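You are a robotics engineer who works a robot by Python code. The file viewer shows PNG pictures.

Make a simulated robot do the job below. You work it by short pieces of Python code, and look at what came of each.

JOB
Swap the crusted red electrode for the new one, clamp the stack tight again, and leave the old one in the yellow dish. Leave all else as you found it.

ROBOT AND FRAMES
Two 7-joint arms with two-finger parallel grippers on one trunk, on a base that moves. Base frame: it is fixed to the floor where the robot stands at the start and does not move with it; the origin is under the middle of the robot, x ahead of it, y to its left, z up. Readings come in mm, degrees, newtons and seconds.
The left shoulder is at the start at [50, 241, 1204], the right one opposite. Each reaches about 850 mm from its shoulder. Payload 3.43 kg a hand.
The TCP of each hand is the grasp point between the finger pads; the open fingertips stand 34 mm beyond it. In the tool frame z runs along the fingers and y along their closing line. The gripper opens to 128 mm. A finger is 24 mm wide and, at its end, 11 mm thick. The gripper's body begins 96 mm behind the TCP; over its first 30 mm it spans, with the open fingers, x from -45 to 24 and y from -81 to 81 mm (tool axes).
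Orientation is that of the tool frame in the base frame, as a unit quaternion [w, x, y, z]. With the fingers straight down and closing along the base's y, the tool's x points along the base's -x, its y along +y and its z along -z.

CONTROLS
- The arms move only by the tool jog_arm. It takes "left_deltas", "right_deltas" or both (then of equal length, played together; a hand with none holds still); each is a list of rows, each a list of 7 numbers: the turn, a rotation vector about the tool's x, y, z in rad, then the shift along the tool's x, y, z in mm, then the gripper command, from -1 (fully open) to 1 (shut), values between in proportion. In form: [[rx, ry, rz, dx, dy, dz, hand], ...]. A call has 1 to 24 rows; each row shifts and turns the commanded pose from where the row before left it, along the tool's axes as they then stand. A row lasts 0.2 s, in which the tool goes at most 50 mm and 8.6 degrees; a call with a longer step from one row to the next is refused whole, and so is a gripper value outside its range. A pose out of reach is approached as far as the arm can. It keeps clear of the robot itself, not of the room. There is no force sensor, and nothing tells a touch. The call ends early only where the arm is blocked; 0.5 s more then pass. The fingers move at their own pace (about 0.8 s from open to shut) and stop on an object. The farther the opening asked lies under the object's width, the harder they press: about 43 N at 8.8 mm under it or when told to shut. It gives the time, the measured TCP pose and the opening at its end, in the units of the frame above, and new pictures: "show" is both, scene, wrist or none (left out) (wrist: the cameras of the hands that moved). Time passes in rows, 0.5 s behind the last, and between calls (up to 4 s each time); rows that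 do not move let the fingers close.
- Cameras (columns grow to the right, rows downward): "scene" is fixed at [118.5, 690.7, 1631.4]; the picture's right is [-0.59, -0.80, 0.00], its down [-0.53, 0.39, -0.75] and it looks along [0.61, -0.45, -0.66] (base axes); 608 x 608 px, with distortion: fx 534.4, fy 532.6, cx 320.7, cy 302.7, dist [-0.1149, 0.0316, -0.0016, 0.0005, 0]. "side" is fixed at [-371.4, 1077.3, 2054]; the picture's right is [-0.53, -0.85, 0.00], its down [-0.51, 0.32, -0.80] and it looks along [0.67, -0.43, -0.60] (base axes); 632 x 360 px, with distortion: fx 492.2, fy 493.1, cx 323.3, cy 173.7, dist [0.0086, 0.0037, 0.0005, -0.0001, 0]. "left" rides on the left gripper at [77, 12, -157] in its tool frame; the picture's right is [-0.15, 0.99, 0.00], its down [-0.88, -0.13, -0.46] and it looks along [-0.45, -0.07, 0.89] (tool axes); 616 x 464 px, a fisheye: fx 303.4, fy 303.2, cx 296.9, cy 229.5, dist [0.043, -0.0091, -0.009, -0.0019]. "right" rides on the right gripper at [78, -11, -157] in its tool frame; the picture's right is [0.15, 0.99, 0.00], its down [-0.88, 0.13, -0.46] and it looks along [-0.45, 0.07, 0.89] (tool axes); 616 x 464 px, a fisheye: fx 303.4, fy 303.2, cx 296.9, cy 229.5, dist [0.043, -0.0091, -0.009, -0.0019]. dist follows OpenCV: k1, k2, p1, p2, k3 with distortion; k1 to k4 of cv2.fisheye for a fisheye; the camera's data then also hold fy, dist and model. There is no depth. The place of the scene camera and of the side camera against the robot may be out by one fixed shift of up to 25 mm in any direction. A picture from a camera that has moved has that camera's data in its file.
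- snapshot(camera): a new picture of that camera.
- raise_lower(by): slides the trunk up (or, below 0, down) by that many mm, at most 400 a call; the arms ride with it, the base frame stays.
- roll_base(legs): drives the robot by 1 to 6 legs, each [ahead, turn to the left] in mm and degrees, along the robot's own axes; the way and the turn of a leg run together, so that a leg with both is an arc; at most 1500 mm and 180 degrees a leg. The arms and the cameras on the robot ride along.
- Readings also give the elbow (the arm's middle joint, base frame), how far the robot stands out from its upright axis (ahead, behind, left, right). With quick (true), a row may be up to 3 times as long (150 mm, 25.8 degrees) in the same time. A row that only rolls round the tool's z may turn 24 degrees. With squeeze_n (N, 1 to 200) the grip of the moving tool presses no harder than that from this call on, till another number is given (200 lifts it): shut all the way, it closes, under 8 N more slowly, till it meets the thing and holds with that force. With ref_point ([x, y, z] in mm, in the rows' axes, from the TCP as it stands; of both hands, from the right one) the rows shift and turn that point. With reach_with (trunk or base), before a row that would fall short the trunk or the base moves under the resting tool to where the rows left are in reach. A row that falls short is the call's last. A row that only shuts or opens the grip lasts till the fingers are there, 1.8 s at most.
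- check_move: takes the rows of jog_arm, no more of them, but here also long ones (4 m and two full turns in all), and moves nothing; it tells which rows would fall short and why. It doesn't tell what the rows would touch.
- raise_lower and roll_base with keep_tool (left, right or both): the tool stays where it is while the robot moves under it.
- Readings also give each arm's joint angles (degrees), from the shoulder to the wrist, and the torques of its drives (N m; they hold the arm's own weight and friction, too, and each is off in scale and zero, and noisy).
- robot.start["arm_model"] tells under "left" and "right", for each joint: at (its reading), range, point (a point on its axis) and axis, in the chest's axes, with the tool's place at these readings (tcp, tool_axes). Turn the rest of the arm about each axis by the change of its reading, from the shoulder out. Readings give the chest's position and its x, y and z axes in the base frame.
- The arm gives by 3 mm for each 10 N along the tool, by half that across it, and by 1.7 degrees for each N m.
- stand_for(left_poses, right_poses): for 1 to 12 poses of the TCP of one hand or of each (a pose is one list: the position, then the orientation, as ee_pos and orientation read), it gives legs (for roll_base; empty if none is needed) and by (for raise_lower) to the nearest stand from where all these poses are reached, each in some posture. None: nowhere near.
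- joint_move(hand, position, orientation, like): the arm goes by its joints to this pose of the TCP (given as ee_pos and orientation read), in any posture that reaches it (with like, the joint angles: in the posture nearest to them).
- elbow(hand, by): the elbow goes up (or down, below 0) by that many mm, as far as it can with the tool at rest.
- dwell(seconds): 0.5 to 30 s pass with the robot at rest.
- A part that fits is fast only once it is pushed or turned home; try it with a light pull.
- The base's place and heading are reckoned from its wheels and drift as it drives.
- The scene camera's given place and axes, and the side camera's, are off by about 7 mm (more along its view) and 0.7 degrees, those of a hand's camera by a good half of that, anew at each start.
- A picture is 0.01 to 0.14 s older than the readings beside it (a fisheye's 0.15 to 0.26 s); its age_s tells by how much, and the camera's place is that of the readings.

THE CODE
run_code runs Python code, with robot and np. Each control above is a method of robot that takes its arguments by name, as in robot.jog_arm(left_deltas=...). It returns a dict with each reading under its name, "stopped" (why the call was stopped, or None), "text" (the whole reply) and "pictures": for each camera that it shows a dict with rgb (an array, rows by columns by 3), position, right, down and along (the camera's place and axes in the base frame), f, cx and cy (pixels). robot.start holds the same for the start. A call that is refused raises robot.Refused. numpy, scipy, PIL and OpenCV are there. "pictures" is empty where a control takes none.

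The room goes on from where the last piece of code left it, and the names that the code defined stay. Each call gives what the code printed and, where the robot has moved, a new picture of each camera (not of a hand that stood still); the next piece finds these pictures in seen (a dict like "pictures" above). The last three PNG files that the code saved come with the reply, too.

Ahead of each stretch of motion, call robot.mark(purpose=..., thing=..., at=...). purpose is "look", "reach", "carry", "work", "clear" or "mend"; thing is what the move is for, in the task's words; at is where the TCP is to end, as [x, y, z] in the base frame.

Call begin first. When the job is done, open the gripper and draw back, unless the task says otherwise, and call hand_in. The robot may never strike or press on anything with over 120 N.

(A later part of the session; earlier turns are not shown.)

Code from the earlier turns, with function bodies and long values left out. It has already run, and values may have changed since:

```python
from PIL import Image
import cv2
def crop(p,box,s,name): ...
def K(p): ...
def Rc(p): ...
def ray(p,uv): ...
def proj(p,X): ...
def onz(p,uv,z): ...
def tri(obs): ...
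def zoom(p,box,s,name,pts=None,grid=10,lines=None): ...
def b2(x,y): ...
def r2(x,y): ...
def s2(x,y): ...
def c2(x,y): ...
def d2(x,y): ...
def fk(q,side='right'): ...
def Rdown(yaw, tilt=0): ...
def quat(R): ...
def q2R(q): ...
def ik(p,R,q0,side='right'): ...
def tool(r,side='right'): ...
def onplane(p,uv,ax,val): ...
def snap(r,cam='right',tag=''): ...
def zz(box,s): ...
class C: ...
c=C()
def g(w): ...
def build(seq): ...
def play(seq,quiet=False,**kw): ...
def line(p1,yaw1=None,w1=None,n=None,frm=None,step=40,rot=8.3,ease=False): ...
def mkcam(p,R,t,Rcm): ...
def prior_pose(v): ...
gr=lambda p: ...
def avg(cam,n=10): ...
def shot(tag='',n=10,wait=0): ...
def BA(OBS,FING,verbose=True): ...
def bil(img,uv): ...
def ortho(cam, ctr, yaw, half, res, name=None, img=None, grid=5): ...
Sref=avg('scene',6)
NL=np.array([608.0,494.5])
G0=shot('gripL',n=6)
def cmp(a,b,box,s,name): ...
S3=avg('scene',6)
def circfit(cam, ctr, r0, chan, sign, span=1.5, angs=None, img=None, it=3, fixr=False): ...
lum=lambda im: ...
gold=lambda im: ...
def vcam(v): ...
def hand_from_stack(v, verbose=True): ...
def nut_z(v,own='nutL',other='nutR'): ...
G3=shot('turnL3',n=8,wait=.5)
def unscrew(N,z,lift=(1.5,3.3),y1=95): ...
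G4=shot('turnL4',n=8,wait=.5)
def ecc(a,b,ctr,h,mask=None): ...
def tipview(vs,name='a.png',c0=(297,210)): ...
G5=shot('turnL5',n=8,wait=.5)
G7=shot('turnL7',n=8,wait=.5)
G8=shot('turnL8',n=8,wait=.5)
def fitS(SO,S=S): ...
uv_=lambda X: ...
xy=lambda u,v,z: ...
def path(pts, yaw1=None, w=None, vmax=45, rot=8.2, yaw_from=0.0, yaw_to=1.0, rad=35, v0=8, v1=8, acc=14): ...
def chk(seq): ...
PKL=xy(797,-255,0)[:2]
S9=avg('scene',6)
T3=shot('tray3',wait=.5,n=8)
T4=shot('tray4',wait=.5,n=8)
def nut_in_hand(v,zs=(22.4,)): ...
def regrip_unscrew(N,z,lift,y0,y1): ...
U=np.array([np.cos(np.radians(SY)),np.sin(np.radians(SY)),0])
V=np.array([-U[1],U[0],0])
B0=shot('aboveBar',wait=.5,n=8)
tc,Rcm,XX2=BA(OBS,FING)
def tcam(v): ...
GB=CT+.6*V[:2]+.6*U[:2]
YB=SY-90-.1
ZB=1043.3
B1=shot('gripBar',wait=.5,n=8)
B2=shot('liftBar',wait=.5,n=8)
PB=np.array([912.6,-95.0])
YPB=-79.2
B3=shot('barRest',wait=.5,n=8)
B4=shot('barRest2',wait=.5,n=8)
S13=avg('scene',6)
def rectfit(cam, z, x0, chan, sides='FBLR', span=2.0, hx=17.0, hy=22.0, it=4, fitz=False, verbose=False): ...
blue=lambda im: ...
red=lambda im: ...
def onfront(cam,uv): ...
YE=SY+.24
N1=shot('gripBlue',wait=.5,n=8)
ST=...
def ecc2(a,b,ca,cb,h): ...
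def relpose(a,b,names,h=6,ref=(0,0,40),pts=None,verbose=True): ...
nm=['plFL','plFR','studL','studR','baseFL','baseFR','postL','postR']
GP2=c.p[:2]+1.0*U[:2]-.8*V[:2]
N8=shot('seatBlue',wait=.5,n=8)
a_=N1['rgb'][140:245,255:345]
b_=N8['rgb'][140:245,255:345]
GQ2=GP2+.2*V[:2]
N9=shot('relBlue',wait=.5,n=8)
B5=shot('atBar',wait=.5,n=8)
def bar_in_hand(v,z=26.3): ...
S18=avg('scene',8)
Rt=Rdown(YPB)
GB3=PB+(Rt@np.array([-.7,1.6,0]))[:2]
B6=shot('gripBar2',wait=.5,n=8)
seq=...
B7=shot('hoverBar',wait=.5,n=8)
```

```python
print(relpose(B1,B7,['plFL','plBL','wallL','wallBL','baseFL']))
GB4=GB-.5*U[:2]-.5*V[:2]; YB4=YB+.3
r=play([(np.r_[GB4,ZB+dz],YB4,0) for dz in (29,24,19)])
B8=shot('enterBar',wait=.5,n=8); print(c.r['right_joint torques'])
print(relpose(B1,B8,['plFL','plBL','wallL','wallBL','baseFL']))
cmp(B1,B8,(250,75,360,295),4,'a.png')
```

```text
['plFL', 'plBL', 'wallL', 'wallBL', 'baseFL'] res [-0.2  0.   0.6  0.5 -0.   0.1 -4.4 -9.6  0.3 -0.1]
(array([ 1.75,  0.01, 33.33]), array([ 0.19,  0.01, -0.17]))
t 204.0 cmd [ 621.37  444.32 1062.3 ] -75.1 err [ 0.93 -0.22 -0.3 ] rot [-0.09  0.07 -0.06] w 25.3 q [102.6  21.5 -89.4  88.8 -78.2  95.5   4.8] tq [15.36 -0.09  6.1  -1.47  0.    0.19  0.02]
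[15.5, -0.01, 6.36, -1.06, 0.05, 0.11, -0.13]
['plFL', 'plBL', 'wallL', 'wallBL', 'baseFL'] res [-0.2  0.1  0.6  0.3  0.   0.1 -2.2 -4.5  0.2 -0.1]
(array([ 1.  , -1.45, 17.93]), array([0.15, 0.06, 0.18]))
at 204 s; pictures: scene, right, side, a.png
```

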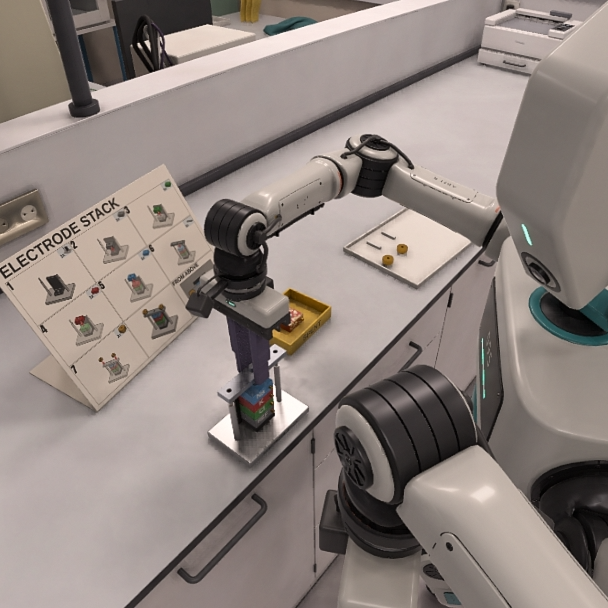

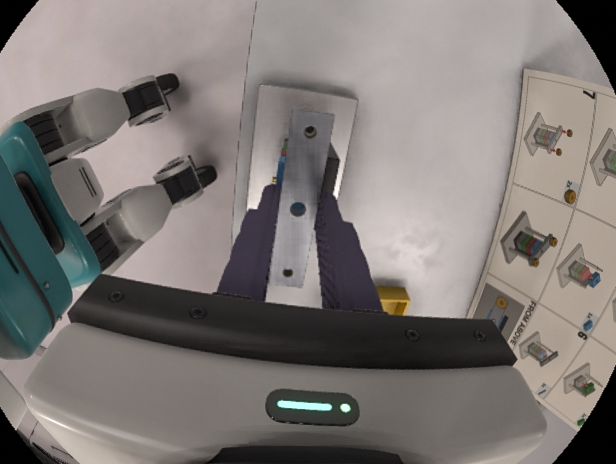

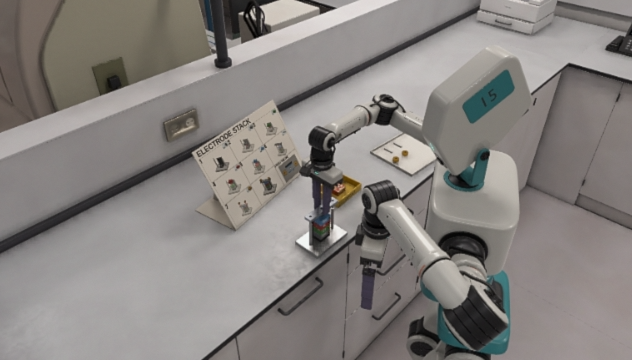

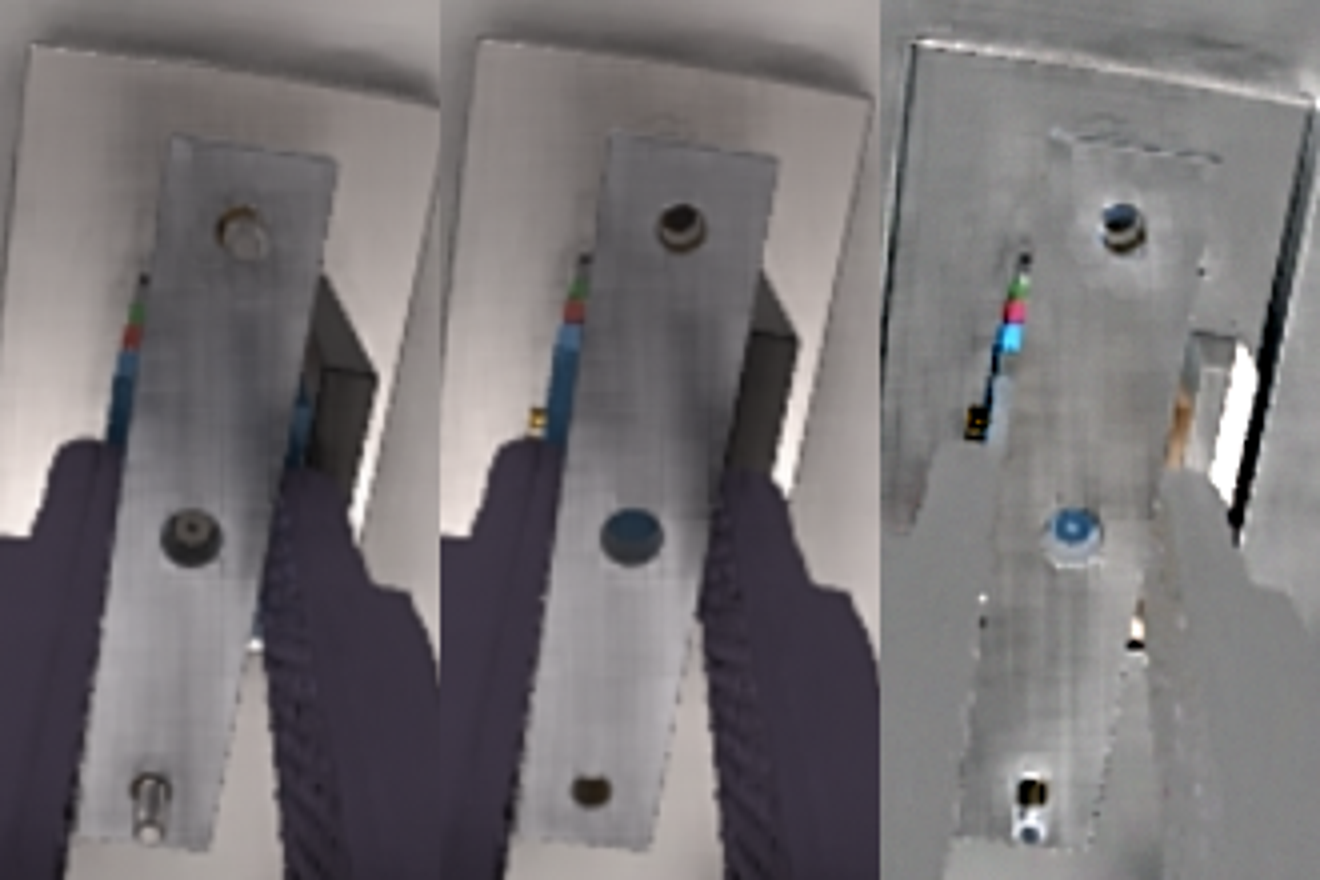

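```python
for a_ in (B1,B2,B0): print(a_['tag'],relpose(a_,B8,['plFL','plBL','wallL','baseFL'],ref=(0,0,36)))
print(relpose(B1,B2,['plFL','plBL','wallL','baseFL'],ref=(0,0,36)))
ct=tcam(B8); ortho(ct,[52,0,39.5],0,7,.025,'a.png',grid=2)
zoom(B8,(295,116,325,146),20,'b.png',pts=proj(ct,[[52,0,26.3],[52,0,31.8]]),grid=0)
```

```text
['plFL', 'plBL', 'wallL', 'baseFL'] res [-0.2  0.1  0.2  0.2 -0.1 -0.   0.1 -0.3]
gripBar (array([ 0.75, -1.14, 19.3 ]), array([ 0.04, -0.19,  0.18]))
['plFL', 'plBL', 'wallL', 'baseFL'] res [ 0.   0.  -0.  -0.  -0.   0.1 -0.  -0.1]
liftBar (array([ -0.08,  -1.38, -15.22]), array([0.15, 0.01, 0.23]))
['plFL', 'plBL', 'wallL', 'baseFL'] res [-0.   0.   0.   0.1  0.   0.  -0.  -0.3]
aboveBar (array([ 1.17, -0.48,  4.37]), array([ 0.08,  0.02, -0.06]))
['plFL', 'plBL', 'wallL', 'baseFL'] res [-0.2  0.   0.1  0.2 -0.  -0.1  0.1 -0.1]
(array([ 0.88,  0.19, 34.56]), array([-0.07, -0.13, -0.06]))
at 204 s; pictures: a.png, b.png
```

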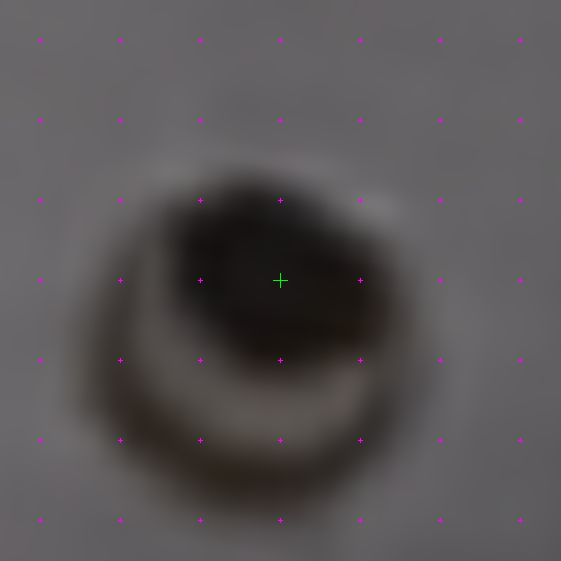

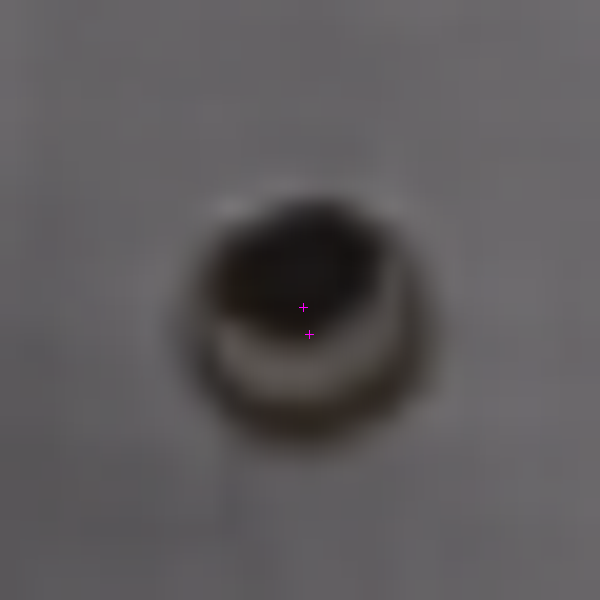

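```python
GB5=GB4+1.0*V[:2]-.55*U[:2]; YB5=YB4-.15
r=play([(np.r_[GB5,ZB+dz],YB5,0) for dz in (16,12,8,4,1,-1.5)])
B9=shot('seatBar',wait=.5,n=8); print(c.r['right_joint torques'])
print(relpose(B1,B9,['plFL','plBL','wallL','baseFL'],ref=(0,0,36)))
for n,ctr_,h in [('hole',(297,209),9),('c1',(332,113),5),('c2',(302,287),5)]: print(n,ecc(B1,B9,ctr_,h))
cmp(B1,B9,(250,75,360,295),4,'a.png')
```

```text
t 205.9 cmd [ 620.59  445.15 1041.8 ] -75.3 err [ 0.21  1.15 -0.1 ] rot [-0.09  0.07  0.09] w 25.3 q [100.8  21.5 -90.4  89.7 -79.9  93.7   5.3] tq [15.12  0.61  6.18 -0.59 -0.02 -0.15 -0.01]
[15.42, 0.49, 6.59, -1.35, 0.03, -0.01, -0.1]
['plFL', 'plBL', 'wallL', 'baseFL'] res [-0.   0.3  0.1 -0.   0.   0.  -0.1 -0.3]
(array([ 0.21, -0.13, -0.65]), array([0.07, 0.03, 0.24]))
hole (array([ 0.07, -0.41]), 0.9833950282604709)
c1 (array([ 0.09, -0.47]), 0.9909327350179971)
c2 (array([ 0.12, -0.06]), 0.9969688801280407)
at 206 s; pictures: scene, right, side, a.png
```

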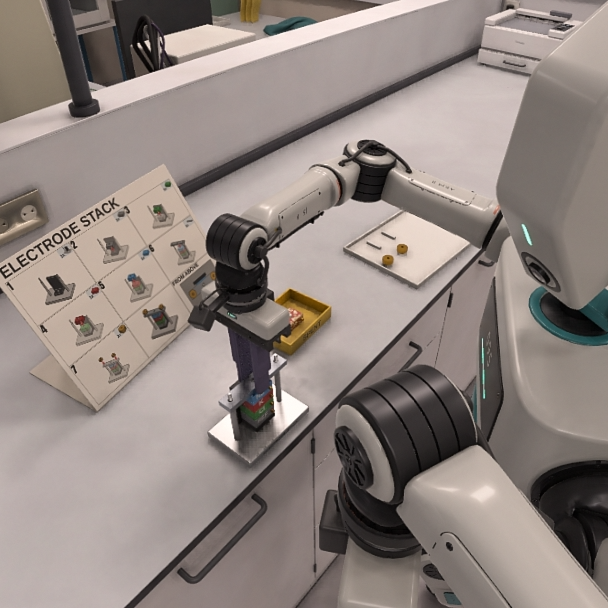

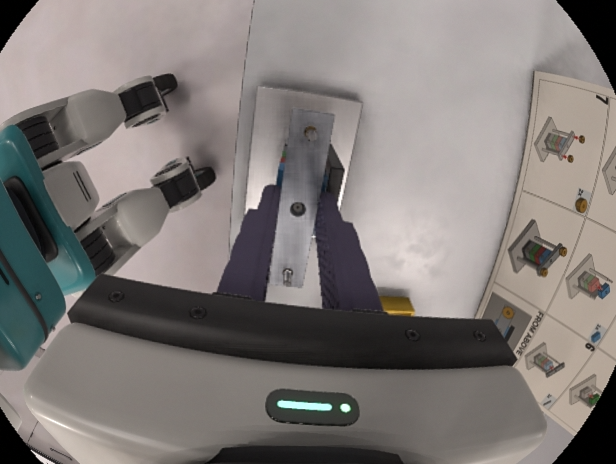

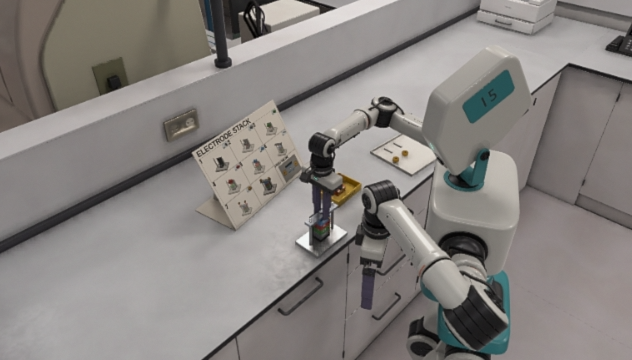

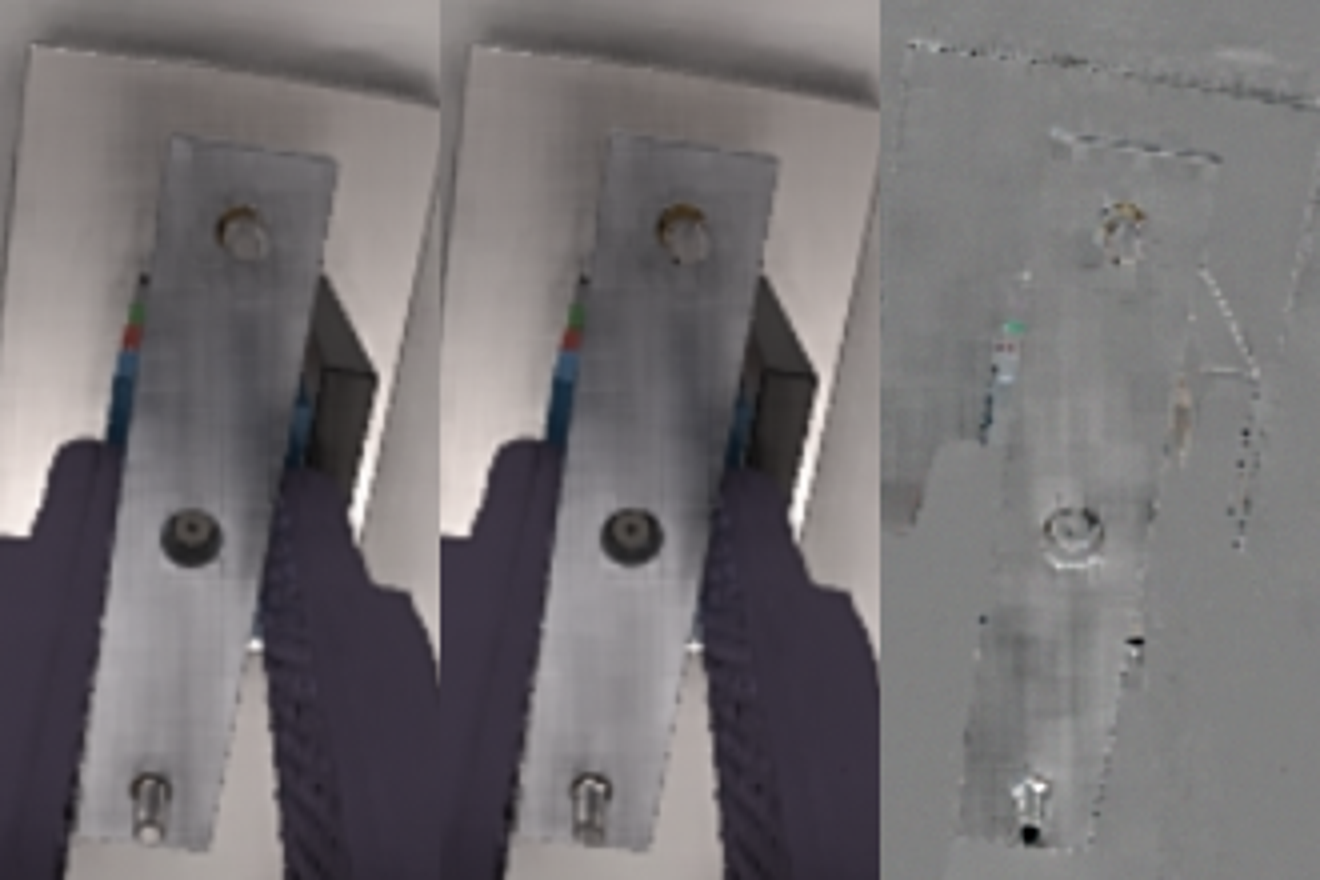

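```python
robot.mark(purpose="clear",thing="clamp bar",at=[*GB5,ZB-1])
r=play([(np.r_[GB5,ZB-1.5],YB5,38)])
B10=shot('relBar',wait=.5,n=8); print(bar_in_hand(B10).round(2).tolist(),relpose(B1,B10,['plFL','plBL','wallL','baseFL'],ref=(0,0,36)))
YK=-68
seq=path([np.r_[GB5,1112],np.r_[PKL+[-10,22],1015],np.r_[PKL,980],np.r_[PKL,960]],yaw1=YK,yaw_from=.2,yaw_to=.85,v1=6,acc=12,rad=28)
print(len(seq)); print(np.array([np.r_[s[0],s[1]] for s in seq])[[0,1,2,3,4,5,-4,-3,-2,-1]])
robot.mark(purpose="reach",thing="left thumb nut",at=[*PKL,943])
r=play(seq)
K0=shot('aboveNutL',wait=.5,n=8)
def nut_outer(v,z,x0=(0,0)):
    ct=tcam(v); l=circfit(ct,[*x0,z],3.3,lum,1,span=2.8,it=4,fixr=True); l=circfit(ct,l[0],3.3,lum,1,span=1.,it=3)
    o=circfit(ct,l[0],13,gold,-1,angs=np.arange(100,261,4),fixr=True); return l[0][:2].round(2),round(l[1],2),o[0][:2].round(2)
print(nut_outer(K0,24+17),'held',nut_outer(T4,24))
S19=avg('scene',8); cmp(S9,S19,(205,340,305,440),5,'c.png'); zoom(K0,(230,130,380,270),6,'a.png')
```

```text
t 207.2 cmd [ 620.59  445.15 1041.8 ] -75.3 err [ 0.31  1.15 -0.1 ] rot [-0.09  0.07  0.09] w 38.3 q [100.8  21.5 -90.4  89.7 -79.9  93.7   5.3] tq [15.15  0.02  5.88 -1.21  0.11  0.02 -0.06]
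['plFL', 'plBL', 'wallL', 'baseFL'] res [-0.  -0.  -0.   0.   0.   0.1  0.1 -0.1]
[[51.93, 0.04, 4.09, 0.12], [-0.23, 0.1, 5.3, 0.05], [-52.91, 0.25, 4.18, 0.11]] (array([ 0.28, -0.18, -1.29]), array([0.13, 0.06, 0.12]))
17
[[ 620.59  445.15 1055.73  -75.3 ]
 [ 620.59  445.15 1081.29  -75.3 ]
 [ 629.9   423.88 1104.13  -75.3 ]
 [ 647.47  383.72 1099.28  -74.9 ]
 [ 664.92  343.84 1091.02  -74.24]
 [ 682.38  303.95 1082.76  -73.58]
 [ 821.62  -14.16 1015.11  -68.3 ]
 [ 831.98  -37.33  992.49  -68.  ]
 [ 835.57  -45.23  971.41  -68.  ]
 [ 835.58  -45.24  960.    -68.  ]]
t 211.6 cmd [835.58 -45.24 960.  ] -68.0 err [-0.48 -0.46  0.3 ] rot [-0.09  0.06 -0.24] w 38.3 q [ 95.1 102.5 -95.  101.2 -91.1  90.3 -71.3] tq [ 4.24 -1.29  6.22  0.1   0.06 -0.07  0.  ]
(array([ 0.96, -1.39]), np.float64(3.22), array([-0.23, -1.6 ])) held (array([ 0.17, -0.06]), np.float64(3.24), array([-0.37,  0.23]))
at 212 s; pictures: scene, right, side, c.png, a.png
```

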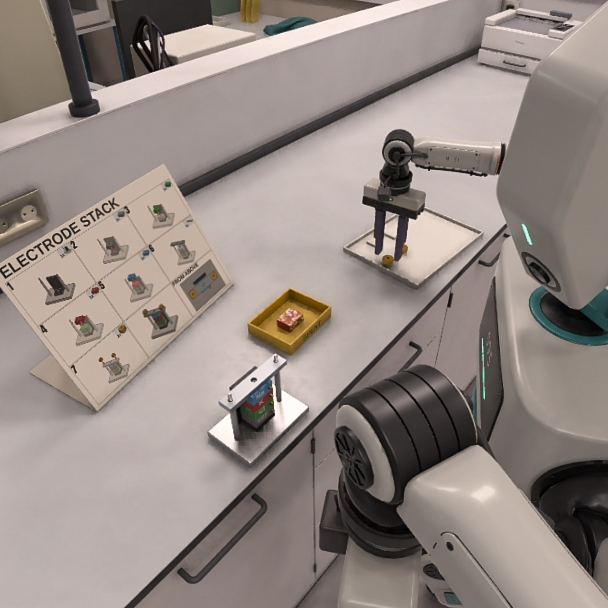

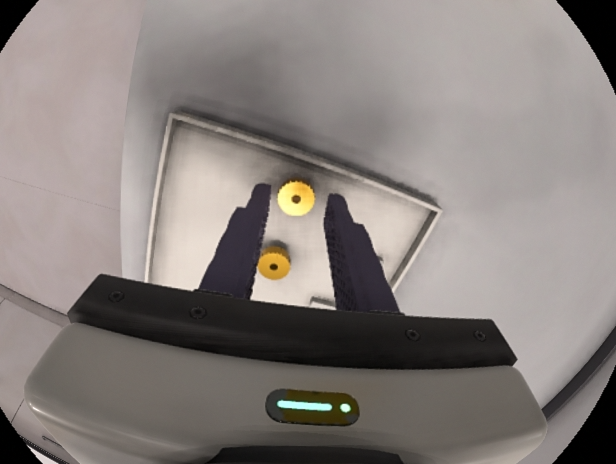

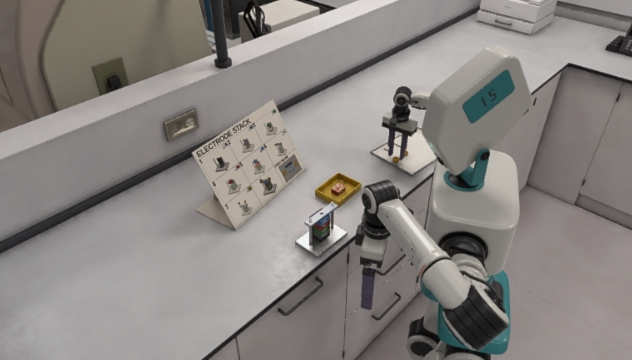

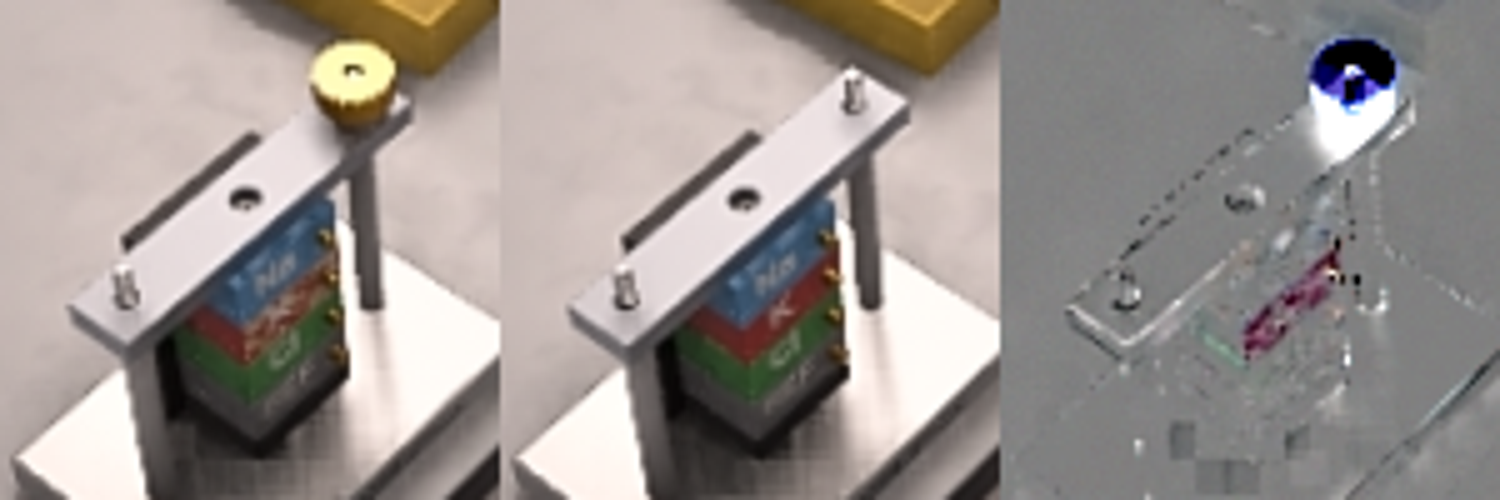

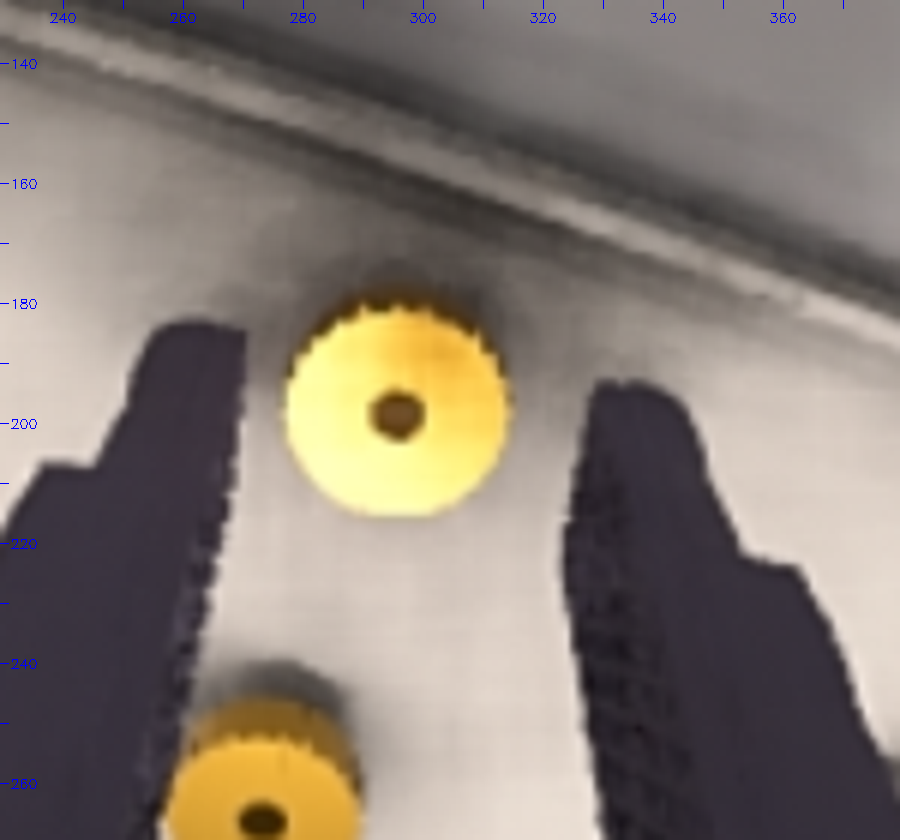

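```python
for nme,ctr_ in [('plFL',(250,463)),('plFR',(307,407)),('plBL',(209,432)),('dish',(249,323)),('handle',(258,497)),('card',(97,408))]:
    print(nme,[ecc(Sref,s_,ctr_,6)[0].round(2).tolist() for s_ in (S3,S9,S13,S18,S19)])
Rt=Rdown(YK); GK=PKL+(Rt@np.array([.4,-1.5,0]))[:2]
r=play([(np.r_[GK,z],YK,38) for z in (951,945,943)]+[(np.r_[GK,943],YK,0)])
K1=shot('gripNutL',wait=.5,n=8); print(nut_outer(K1,24),ecc(T3,K1,(297,210),8))
```

```text
plFL [[0.02, -0.11], [0.45, 0.07], [0.22, -0.07], [0.47, -0.06], [0.5, -0.1]]
plFR [[0.17, -0.03], [-0.1, 0.05], [-0.07, -0.11], [-0.21, -0.18], [-0.2, -0.18]]
plBL [[-0.02, 0.02], [-0.13, -0.15], [-0.13, -0.13], [-0.13, -0.15], [-0.1, -0.16]]
dish [[3.33, -5.49], [3.44, -5.48], [-0.97, -47.09], [3.48, -5.53], [3.47, -5.5]]
handle [[-0.05, 0.02], [-0.03, 0.03], [-0.07, 0.02], [-0.06, -0.03], [-0.03, -0.01]]
card [[0.01, 0.03], [-0.02, 0.0], [-0.09, -0.07], [-0.06, -0.08], [-0.0, 0.04]]
t 213.5 cmd [834.04 -45.43 943.  ] -68 err [-0.74 -0.87  1.  ] rot [-0.09  0.06 -0.24] w 24.6 q [ 93.5 102.7 -96.8 101.6 -91.5  87.  -71.1] tq [ 4.36 -0.75  6.02  0.4   0.13  0.06 -0.05]
(array([0.64, 0.04]), np.float64(3.23), array([ 0.14, -0.22])) (array([ 0.69, -0.52]), 0.9084514789250501)
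at 214 s; pictures: scene, right, side
```

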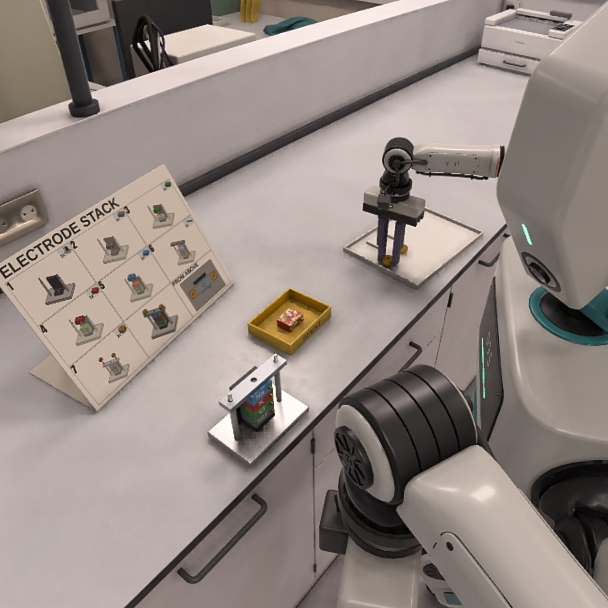

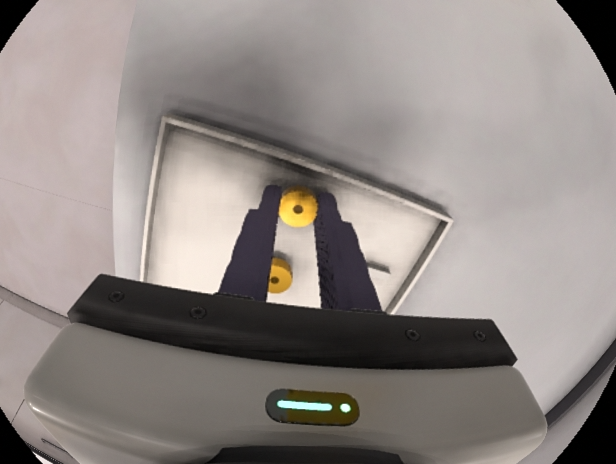

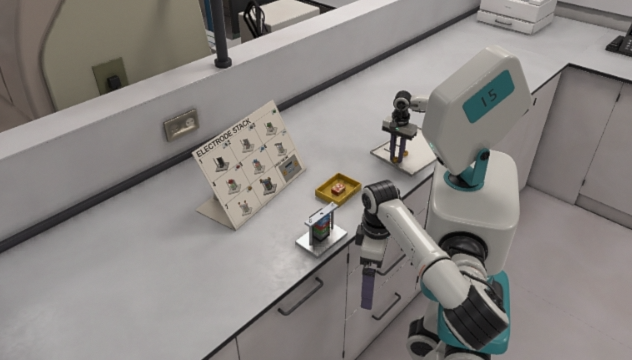

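```python
seq=path([np.r_[GK,1010],np.r_[NL+[9,-20],1116],np.r_[NL,1096],np.r_[NL,1076]],yaw1=95,w=0,yaw_from=.08,yaw_to=1.,vmax=44,v1=6,acc=12)
print(len(seq)); print(np.array([np.r_[s[0],s[1]] for s in seq])[[0,1,2,3,-8,-7,-6,-5,-4,-3,-2,-1]]); chk(seq)
robot.mark(purpose="carry",thing="left thumb nut",at=[*NL,1059])
r=play(seq)
K2=shot('hoverNutL',wait=.5,n=8); print(nut_outer(K2,24),nut_outer(G8,24),ecc(G8,K2,(297,210),8))
nm2=['plFL','plBL','plFR','plBR','wallL','wallR']
for a_ in (G8,G5,G3): print(a_['tag'],relpose(a_,K2,nm2,ref=(0,0,24)))
cmp(G8,K2,(235,20,360,240),4,'a.png')
```

```text
22
[[ 834.04  -45.43  953.68  -68.  ]
 [ 834.04  -45.43  972.31  -66.07]
 [ 831.4   -39.12  997.15  -58.01]
 [ 820.24  -12.38 1014.38  -49.96]
 [ 671.38  344.22 1089.44   38.63]
 [ 657.83  376.69 1096.06   46.68]
 [ 644.28  409.15 1102.68   54.73]
 [ 630.73  441.61 1109.3    62.79]
 [ 618.26  471.26 1111.9    70.84]
 [ 610.07  489.89 1099.87   78.89]
 [ 608.    494.5  1084.58   86.95]
 [ 608.    494.5  1076.     95.  ]]
22 every row is in reach
t 218.9 cmd [ 608.   494.5 1076. ] 95.0 err [ 3.   0.  -1.7] rot [ 0.    0.   -0.38] w 24.6 q [  99.    11.4  -83.3   76.2  -83.3  100.3 -167.1] tq [16.12  0.2   5.54 -0.88  0.05  0.03 -0.02]
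(array([0.56, 0.06]), np.float64(3.3), array([1.2 , 0.01])) (array([0.2 , 0.05]), np.float64(3.3), array([0.84, 0.01])) (array([ 0.08, -0.27]), 0.9808150917635994)
['plFL', 'plBL', 'plFR', 'plBR', 'wallL', 'wallR'] res [-0.2  0.1  0.4  0.1 -0.1  0.   0.1 -0.4 -0.   0.  -0.  -0. ]
turnL8 (array([ 1.94, -1.56,  9.81]), array([ 0.01,  0.07, -0.22]))
['plFL', 'plBL', 'plFR', 'plBR', 'wallL', 'wallR'] res [ 0.1  0.2  0.  -0.3 -0.1  1.2 -0.2 -0.2  0.  -0.  -0.  -0. ]
turnL5 (array([ 1.77, -1.64, 13.59]), array([ 0.1 ,  0.  , -0.32]))
['plFL', 'plBL', 'plFR', 'plBR', 'wallL', 'wallR'] res [-0.1  0.5  0.4 -0.1 -0.   0.7 -0.2 -0.4  0.1 -0.  -0.  -0.1]
turnL3 (array([ 1.47, -1.34, 16.51]), array([ 0.4 ,  0.  , -0.59]))
at 219 s; pictures: scene, right, side, a.png
```

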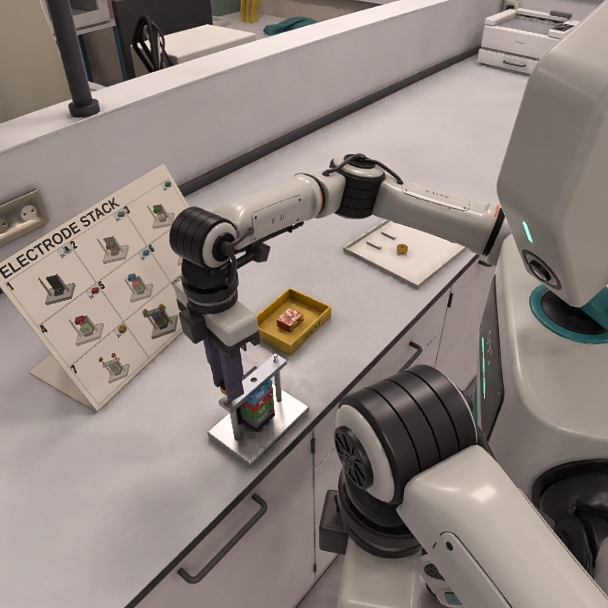

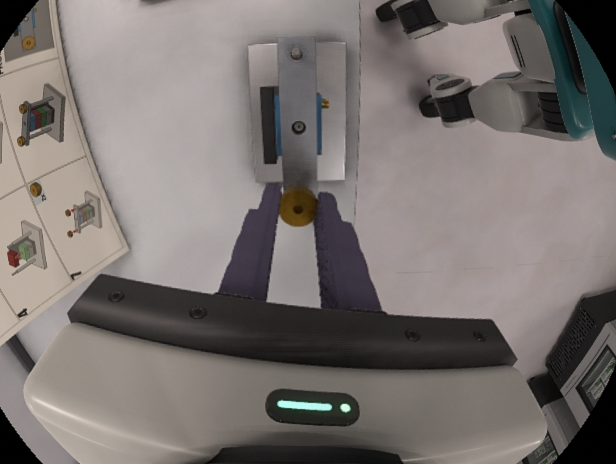

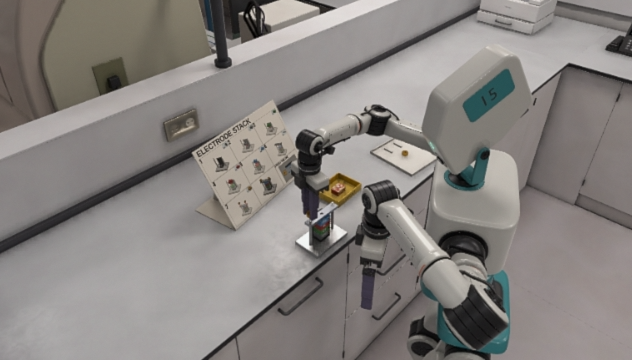

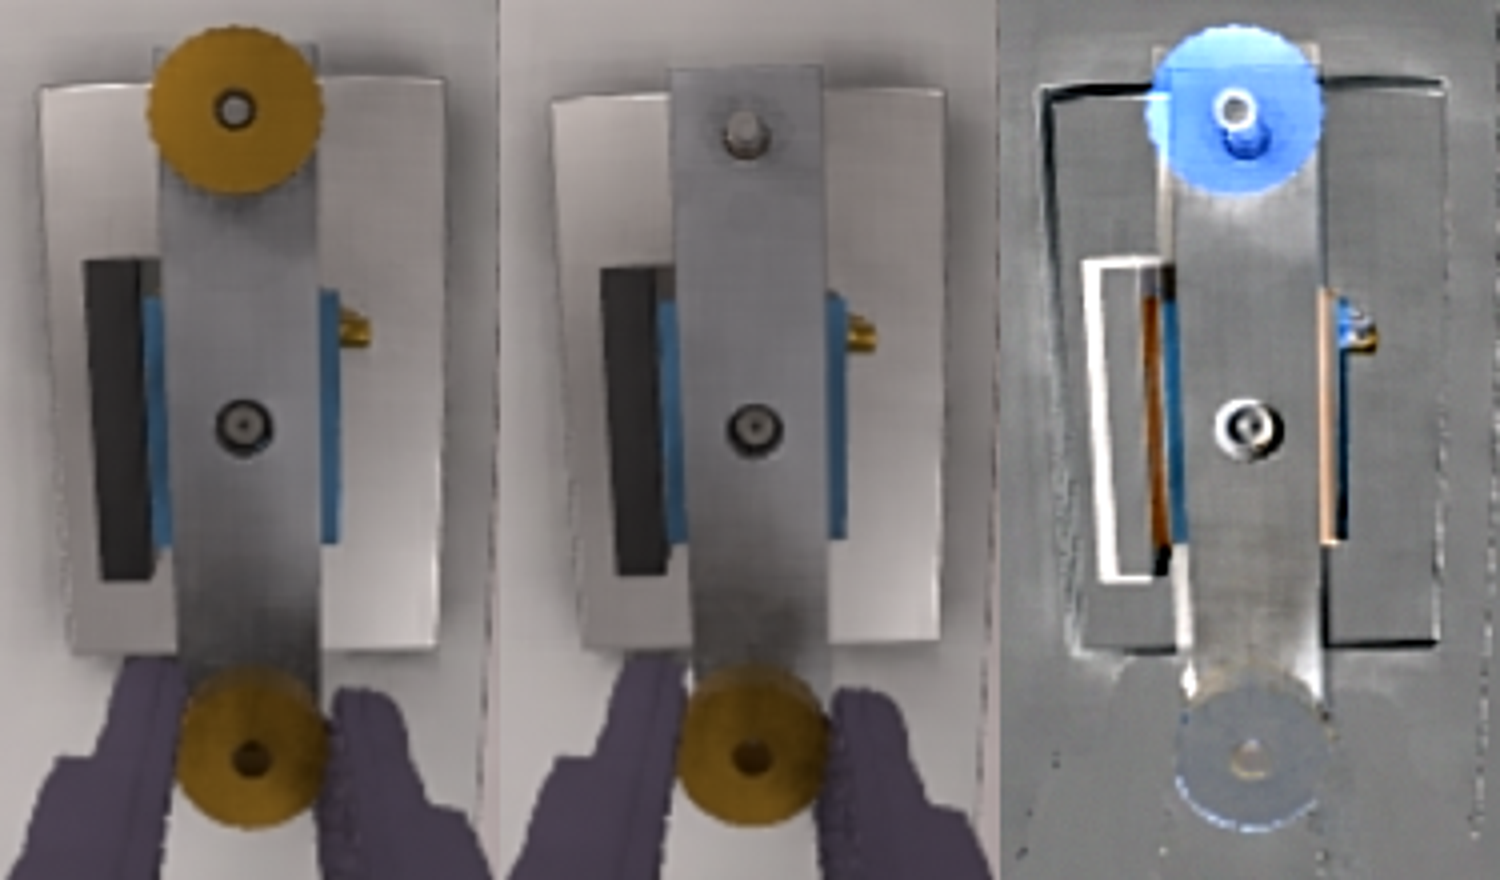

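```python
NL2=NL-1.7*U[:2]+1.7*V[:2]
r=play([(np.r_[NL2,z],95,0) for z in (1075,1072.5,1069.5,1066.5)])
K3=shot('onNutL',wait=.5,n=8); print(c.r['right_joint torques'],nut_outer(K3,24))
for a_ in (G8,G5): print(a_['tag'],relpose(a_,K3,nm2,ref=(0,0,24)))
tipview([G7,G8,K2,K3])
```

```text
t 220.7 cmd [ 605.93  495.71 1066.5 ] 95 err [ 1.27 -0.31 -1.1 ] rot [ 0.    0.   -0.38] w 24.6 q [  98.3   11.2  -83.7   76.6  -83.9   99.4 -166.7] tq [15.86  0.33  5.96 -0.28  0.41  0.    0.04]
[16.44, 0.36, 6.19, -0.48, 0.48, 0.08, -0.08] (array([0.62, 0.06]), np.float64(3.33), array([1.17, 0.02]))
['plFL', 'plBL', 'plFR', 'plBR', 'wallL', 'wallR'] res [-0.1 -0.1  0.   0.1 -0.  -0.3  0.2  0.1 -0.2  0.   0.1  0. ]
turnL8 (array([-0.12,  0.72,  0.97]), array([-0.04,  0.02, -0.1 ]))
['plFL', 'plBL', 'plFR', 'plBR', 'wallL', 'wallR'] res [ 0.4 -0.1 -0.3 -0.2  0.1  0.3 -0.2  0.1 -0.1  0.   0.1 -0.1]
turnL5 (array([-0.2 ,  0.71,  4.42]), array([ 0.12, -0.04, -0.25]))
at 221 s; pictures: scene, right, side, a.png
```

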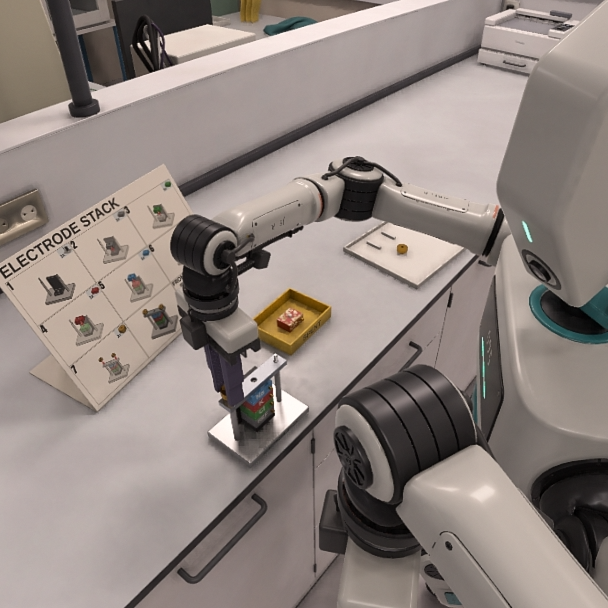

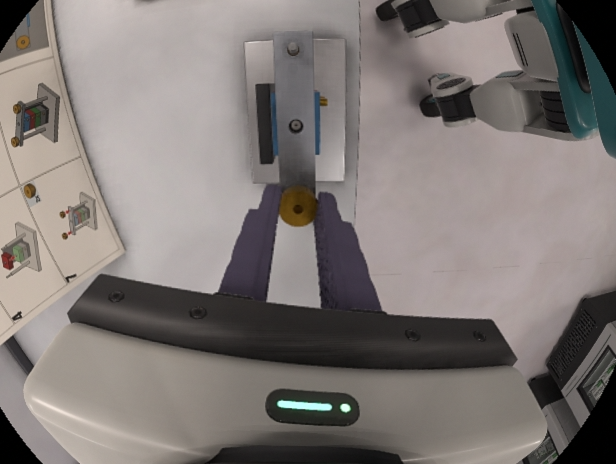

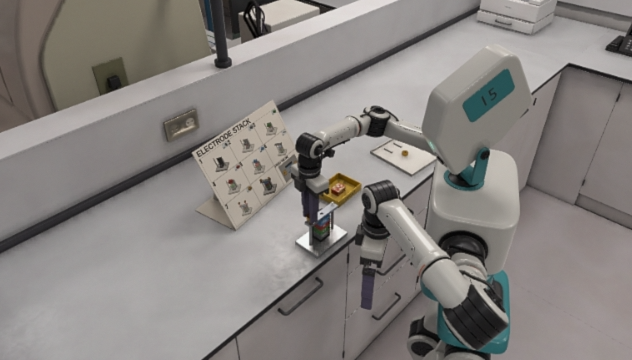

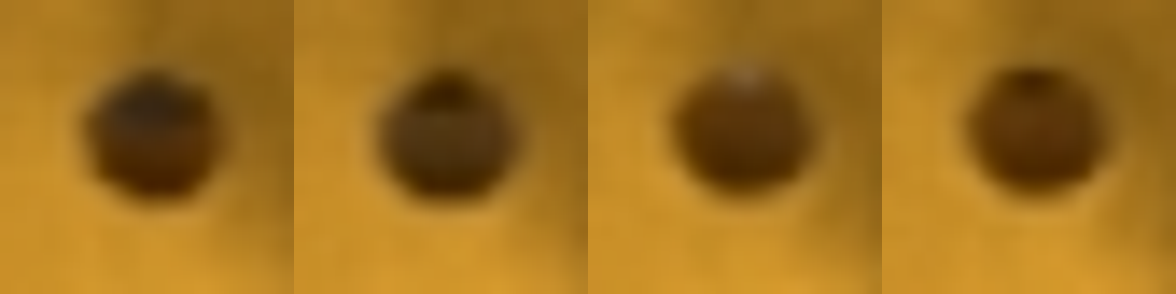

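```python
NL3=NL2-.5*V[:2]+.3*U[:2]
robot.mark(purpose="work",thing="left thumb nut",at=[*NL3,1058.5])
seq=[(np.r_[NL3,1063],95,0),(np.r_[NL3,1060],95,0),(np.r_[NL3,1058.7],87,0)]
seq+=line(None,-248,frm=seq[-1],rot=23.7)
r=play(seq)
K4=shot('scrL1',wait=.5,n=8); print(c.r['right_joint torques'],nut_outer(K4,24),nut_outer(G0,24))
print(relpose(G0,K4,nm2,ref=(0,0,24)))
tipview([G0,G7,K4]); cmp(G0,K4,(235,20,390,240),3,'b.png')
```

```text
t 225.1 cmd [ 606.34  495.31 1058.7 ] -248.0 err [1.36 0.39 1.3 ] rot [ 0.16  0.03 -0.4 ] w 24.5 q [ 113.6    9.7 -107.2   76.7  -64.2   83.6  171.9] tq [14.61  0.33  4.47 -1.59  0.44  0.17  0.01]
[13.98, 0.53, 4.69, -1.81, 0.45, 0.18, -0.04] (array([0.47, 0.  ]), np.float64(3.28), array([0.86, 0.  ])) (array([-0.4 , -0.03]), np.float64(3.36), array([-0.11,  0.03]))
['plFL', 'plBL', 'plFR', 'plBR', 'wallL', 'wallR'] res [-0.2  0.2  0.1 -0.1  0.1 -0.4 -0.   0.2 -0.1 -0.   0.1  0. ]
(array([0.  , 1.33, 2.48]), array([-0.02,  0.03,  1.68]))
at 226 s; pictures: scene, right, side, a.png, b.png
```

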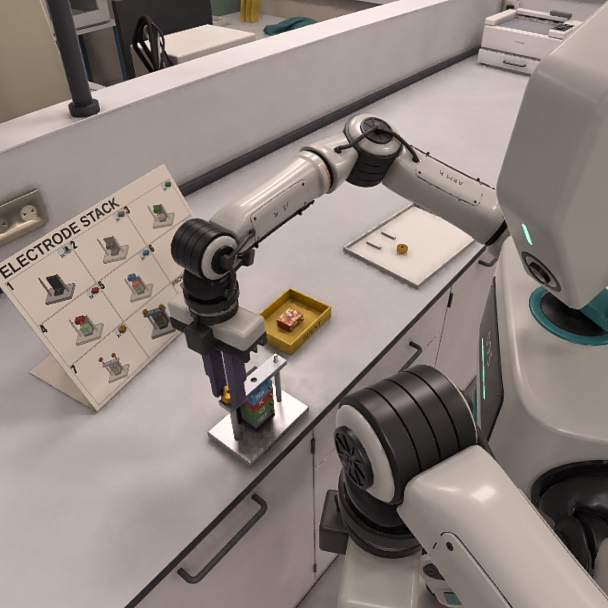

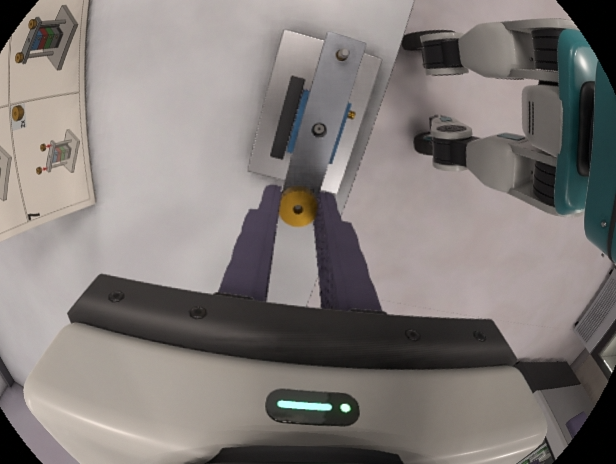

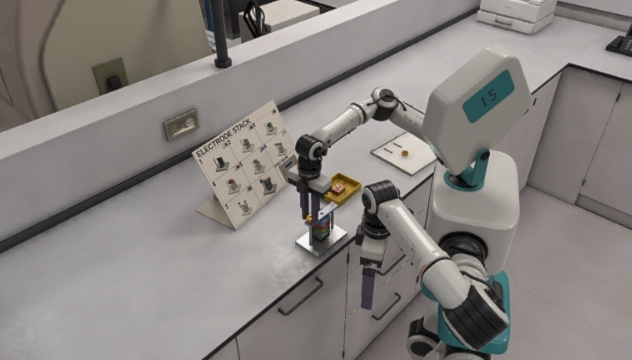

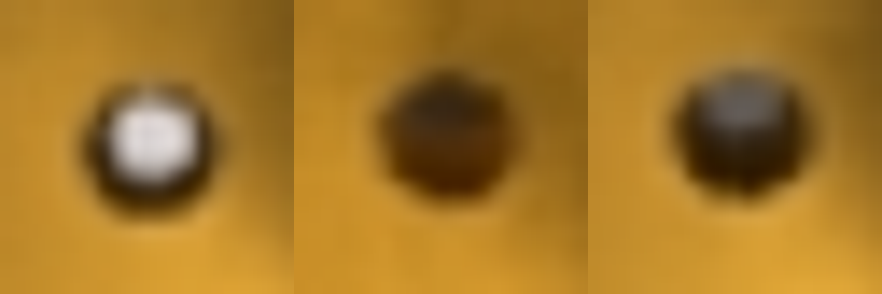

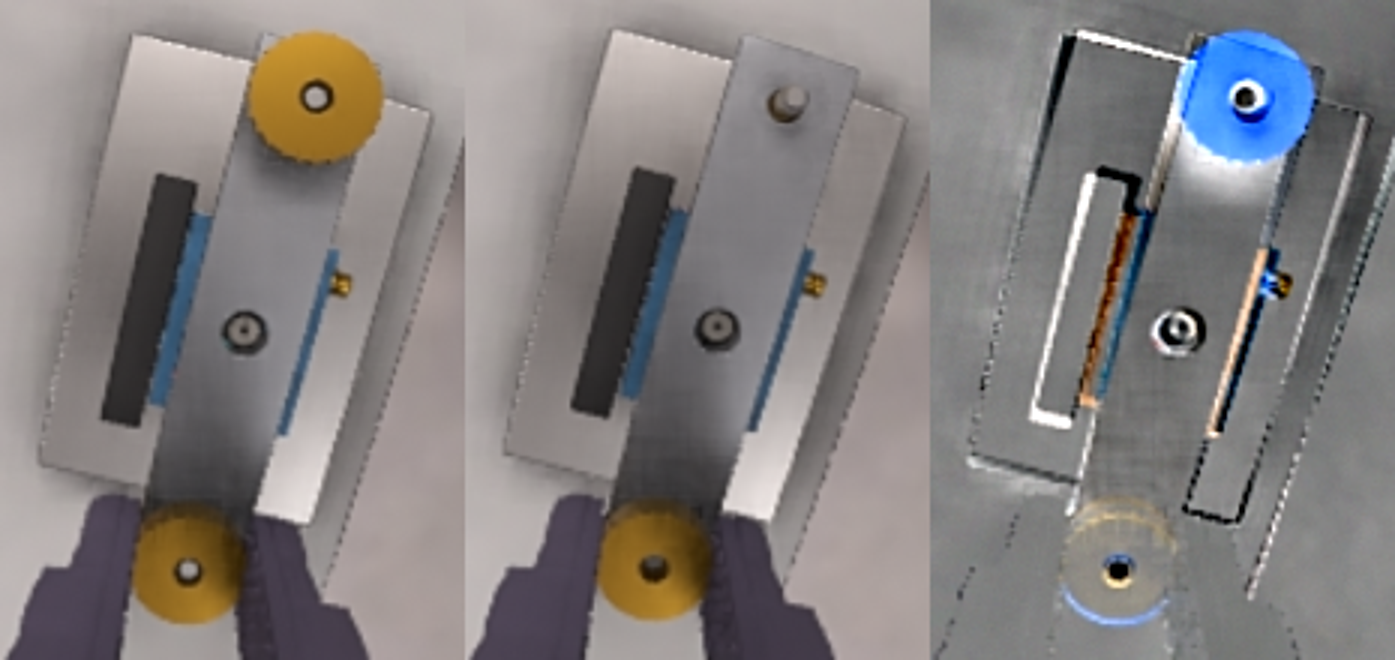

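```python
def rewind(N,z,y0):
    P_=c.p.copy(); seq=[(P_,c.yaw,40),(np.r_[N,z],c.yaw+8,40)]
    seq+=line(None,y0,frm=seq[-1],rot=23.7)
    seq+=[(np.r_[N,z],y0,0)]
    return play(seq)
def screw(N,z,y1,drop=(.4,1.)):
    seq=[(np.r_[N,z-drop[0]],c.yaw-8,0)]
    if c.yaw-y1>30:
        seq+=line(None,y1+8,frm=seq[-1],rot=23.7); seq+=[(np.r_[N,z-drop[1]],y1,0)]
    else: seq+=line(None,y1,frm=seq[-1],rot=8.3)
    return play(seq)
def tipview2(vs,name='a.png'):
    ims=[]
    for v in vs:
        l=nut_outer(v,24)[0]; uv=proj(tcam(v),[*l,24])[0]
        gx,gy=np.meshgrid(uv[0]+np.linspace(-8,8,240),uv[1]+np.linspace(-8,8,240)); a=bil(v['f32'],np.dstack([gx,gy]))
        a=np.clip(a/np.percentile(a[...,0],80)*200,0,255).astype(np.uint8); cv2.putText(a,v['tag'],(5,18),0,.55,(0,0,0),1)
        cv2.line(a,(0,120),(40,120),(0,0,255),1); ims.append(a)
        col=bil(v['f32'][...,2]/np.maximum(v['f32'][...,0],1),np.dstack([gx,gy]))[:,105:135].mean(1); ys=np.linspace(-8,8,240)
        m=col>(col[60:150].max()+np.median(col[200:]))/2; print(v['tag'],'tip spans',ys[m].min().round(2),ys[m].max().round(2))
    Image.fromarray(np.hstack(ims)).save(name)
NL4=NL3-.7*V[:2]+.3*U[:2]
robot.mark(purpose="work",thing="left thumb nut",at=[*NL4,1058.5])
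r=rewind(NL4,1059.5,95)
K5=shot('regL2',wait=.5,n=8); print(nut_outer(K5,24))
for a_ in (G3,G5,G7): print(a_['tag'],nut_outer(a_,24),relpose(a_,K5,nm2,ref=(0,0,24),verbose=False))
tipview2([G3,G4,G5,G7,K5])
```

```text
t 230.6 cmd [ 606.81  494.71 1059.5 ] 95 err [ 1.49 -1.81 -1.6 ] rot [0.   0.   0.11] w 24.3 q [  97.9   11.4  -84.1   76.9  -84.1   99.1 -167. ] tq [15.8   0.84  5.51 -0.43  0.07  0.02 -0.05]
(array([-1.43,  0.05]), np.float64(3.25), array([-0.86,  0.  ]))
turnL3 (array([-0.56, -0.01]), np.float64(3.27), array([ 0.25, -0.1 ])) (array([-0.12, -0.27,  1.11]), array([ 0.3 ,  0.04, -0.35]))
turnL5 (array([-0.22, -0.01]), np.float64(3.18), array([ 0.49, -0.09])) (array([ 0.08, -0.48, -1.9 ]), array([ 0.01, -0.04, -0.13]))
turnL7 (array([0.24, 0.05]), np.float64(3.28), array([ 0.87, -0.03])) (array([-0.27, -1.16, -1.81]), array([-0.18, -0.02, -0.33]))
turnL3 tip spans -4.45 0.97
turnL4 tip spans -4.38 0.44
turnL5 tip spans -3.78 -0.37
turnL7 tip spans -2.91 -0.9
regL2 tip spans -3.65 -0.57
at 231 s; pictures: scene, right, side, a.png
```

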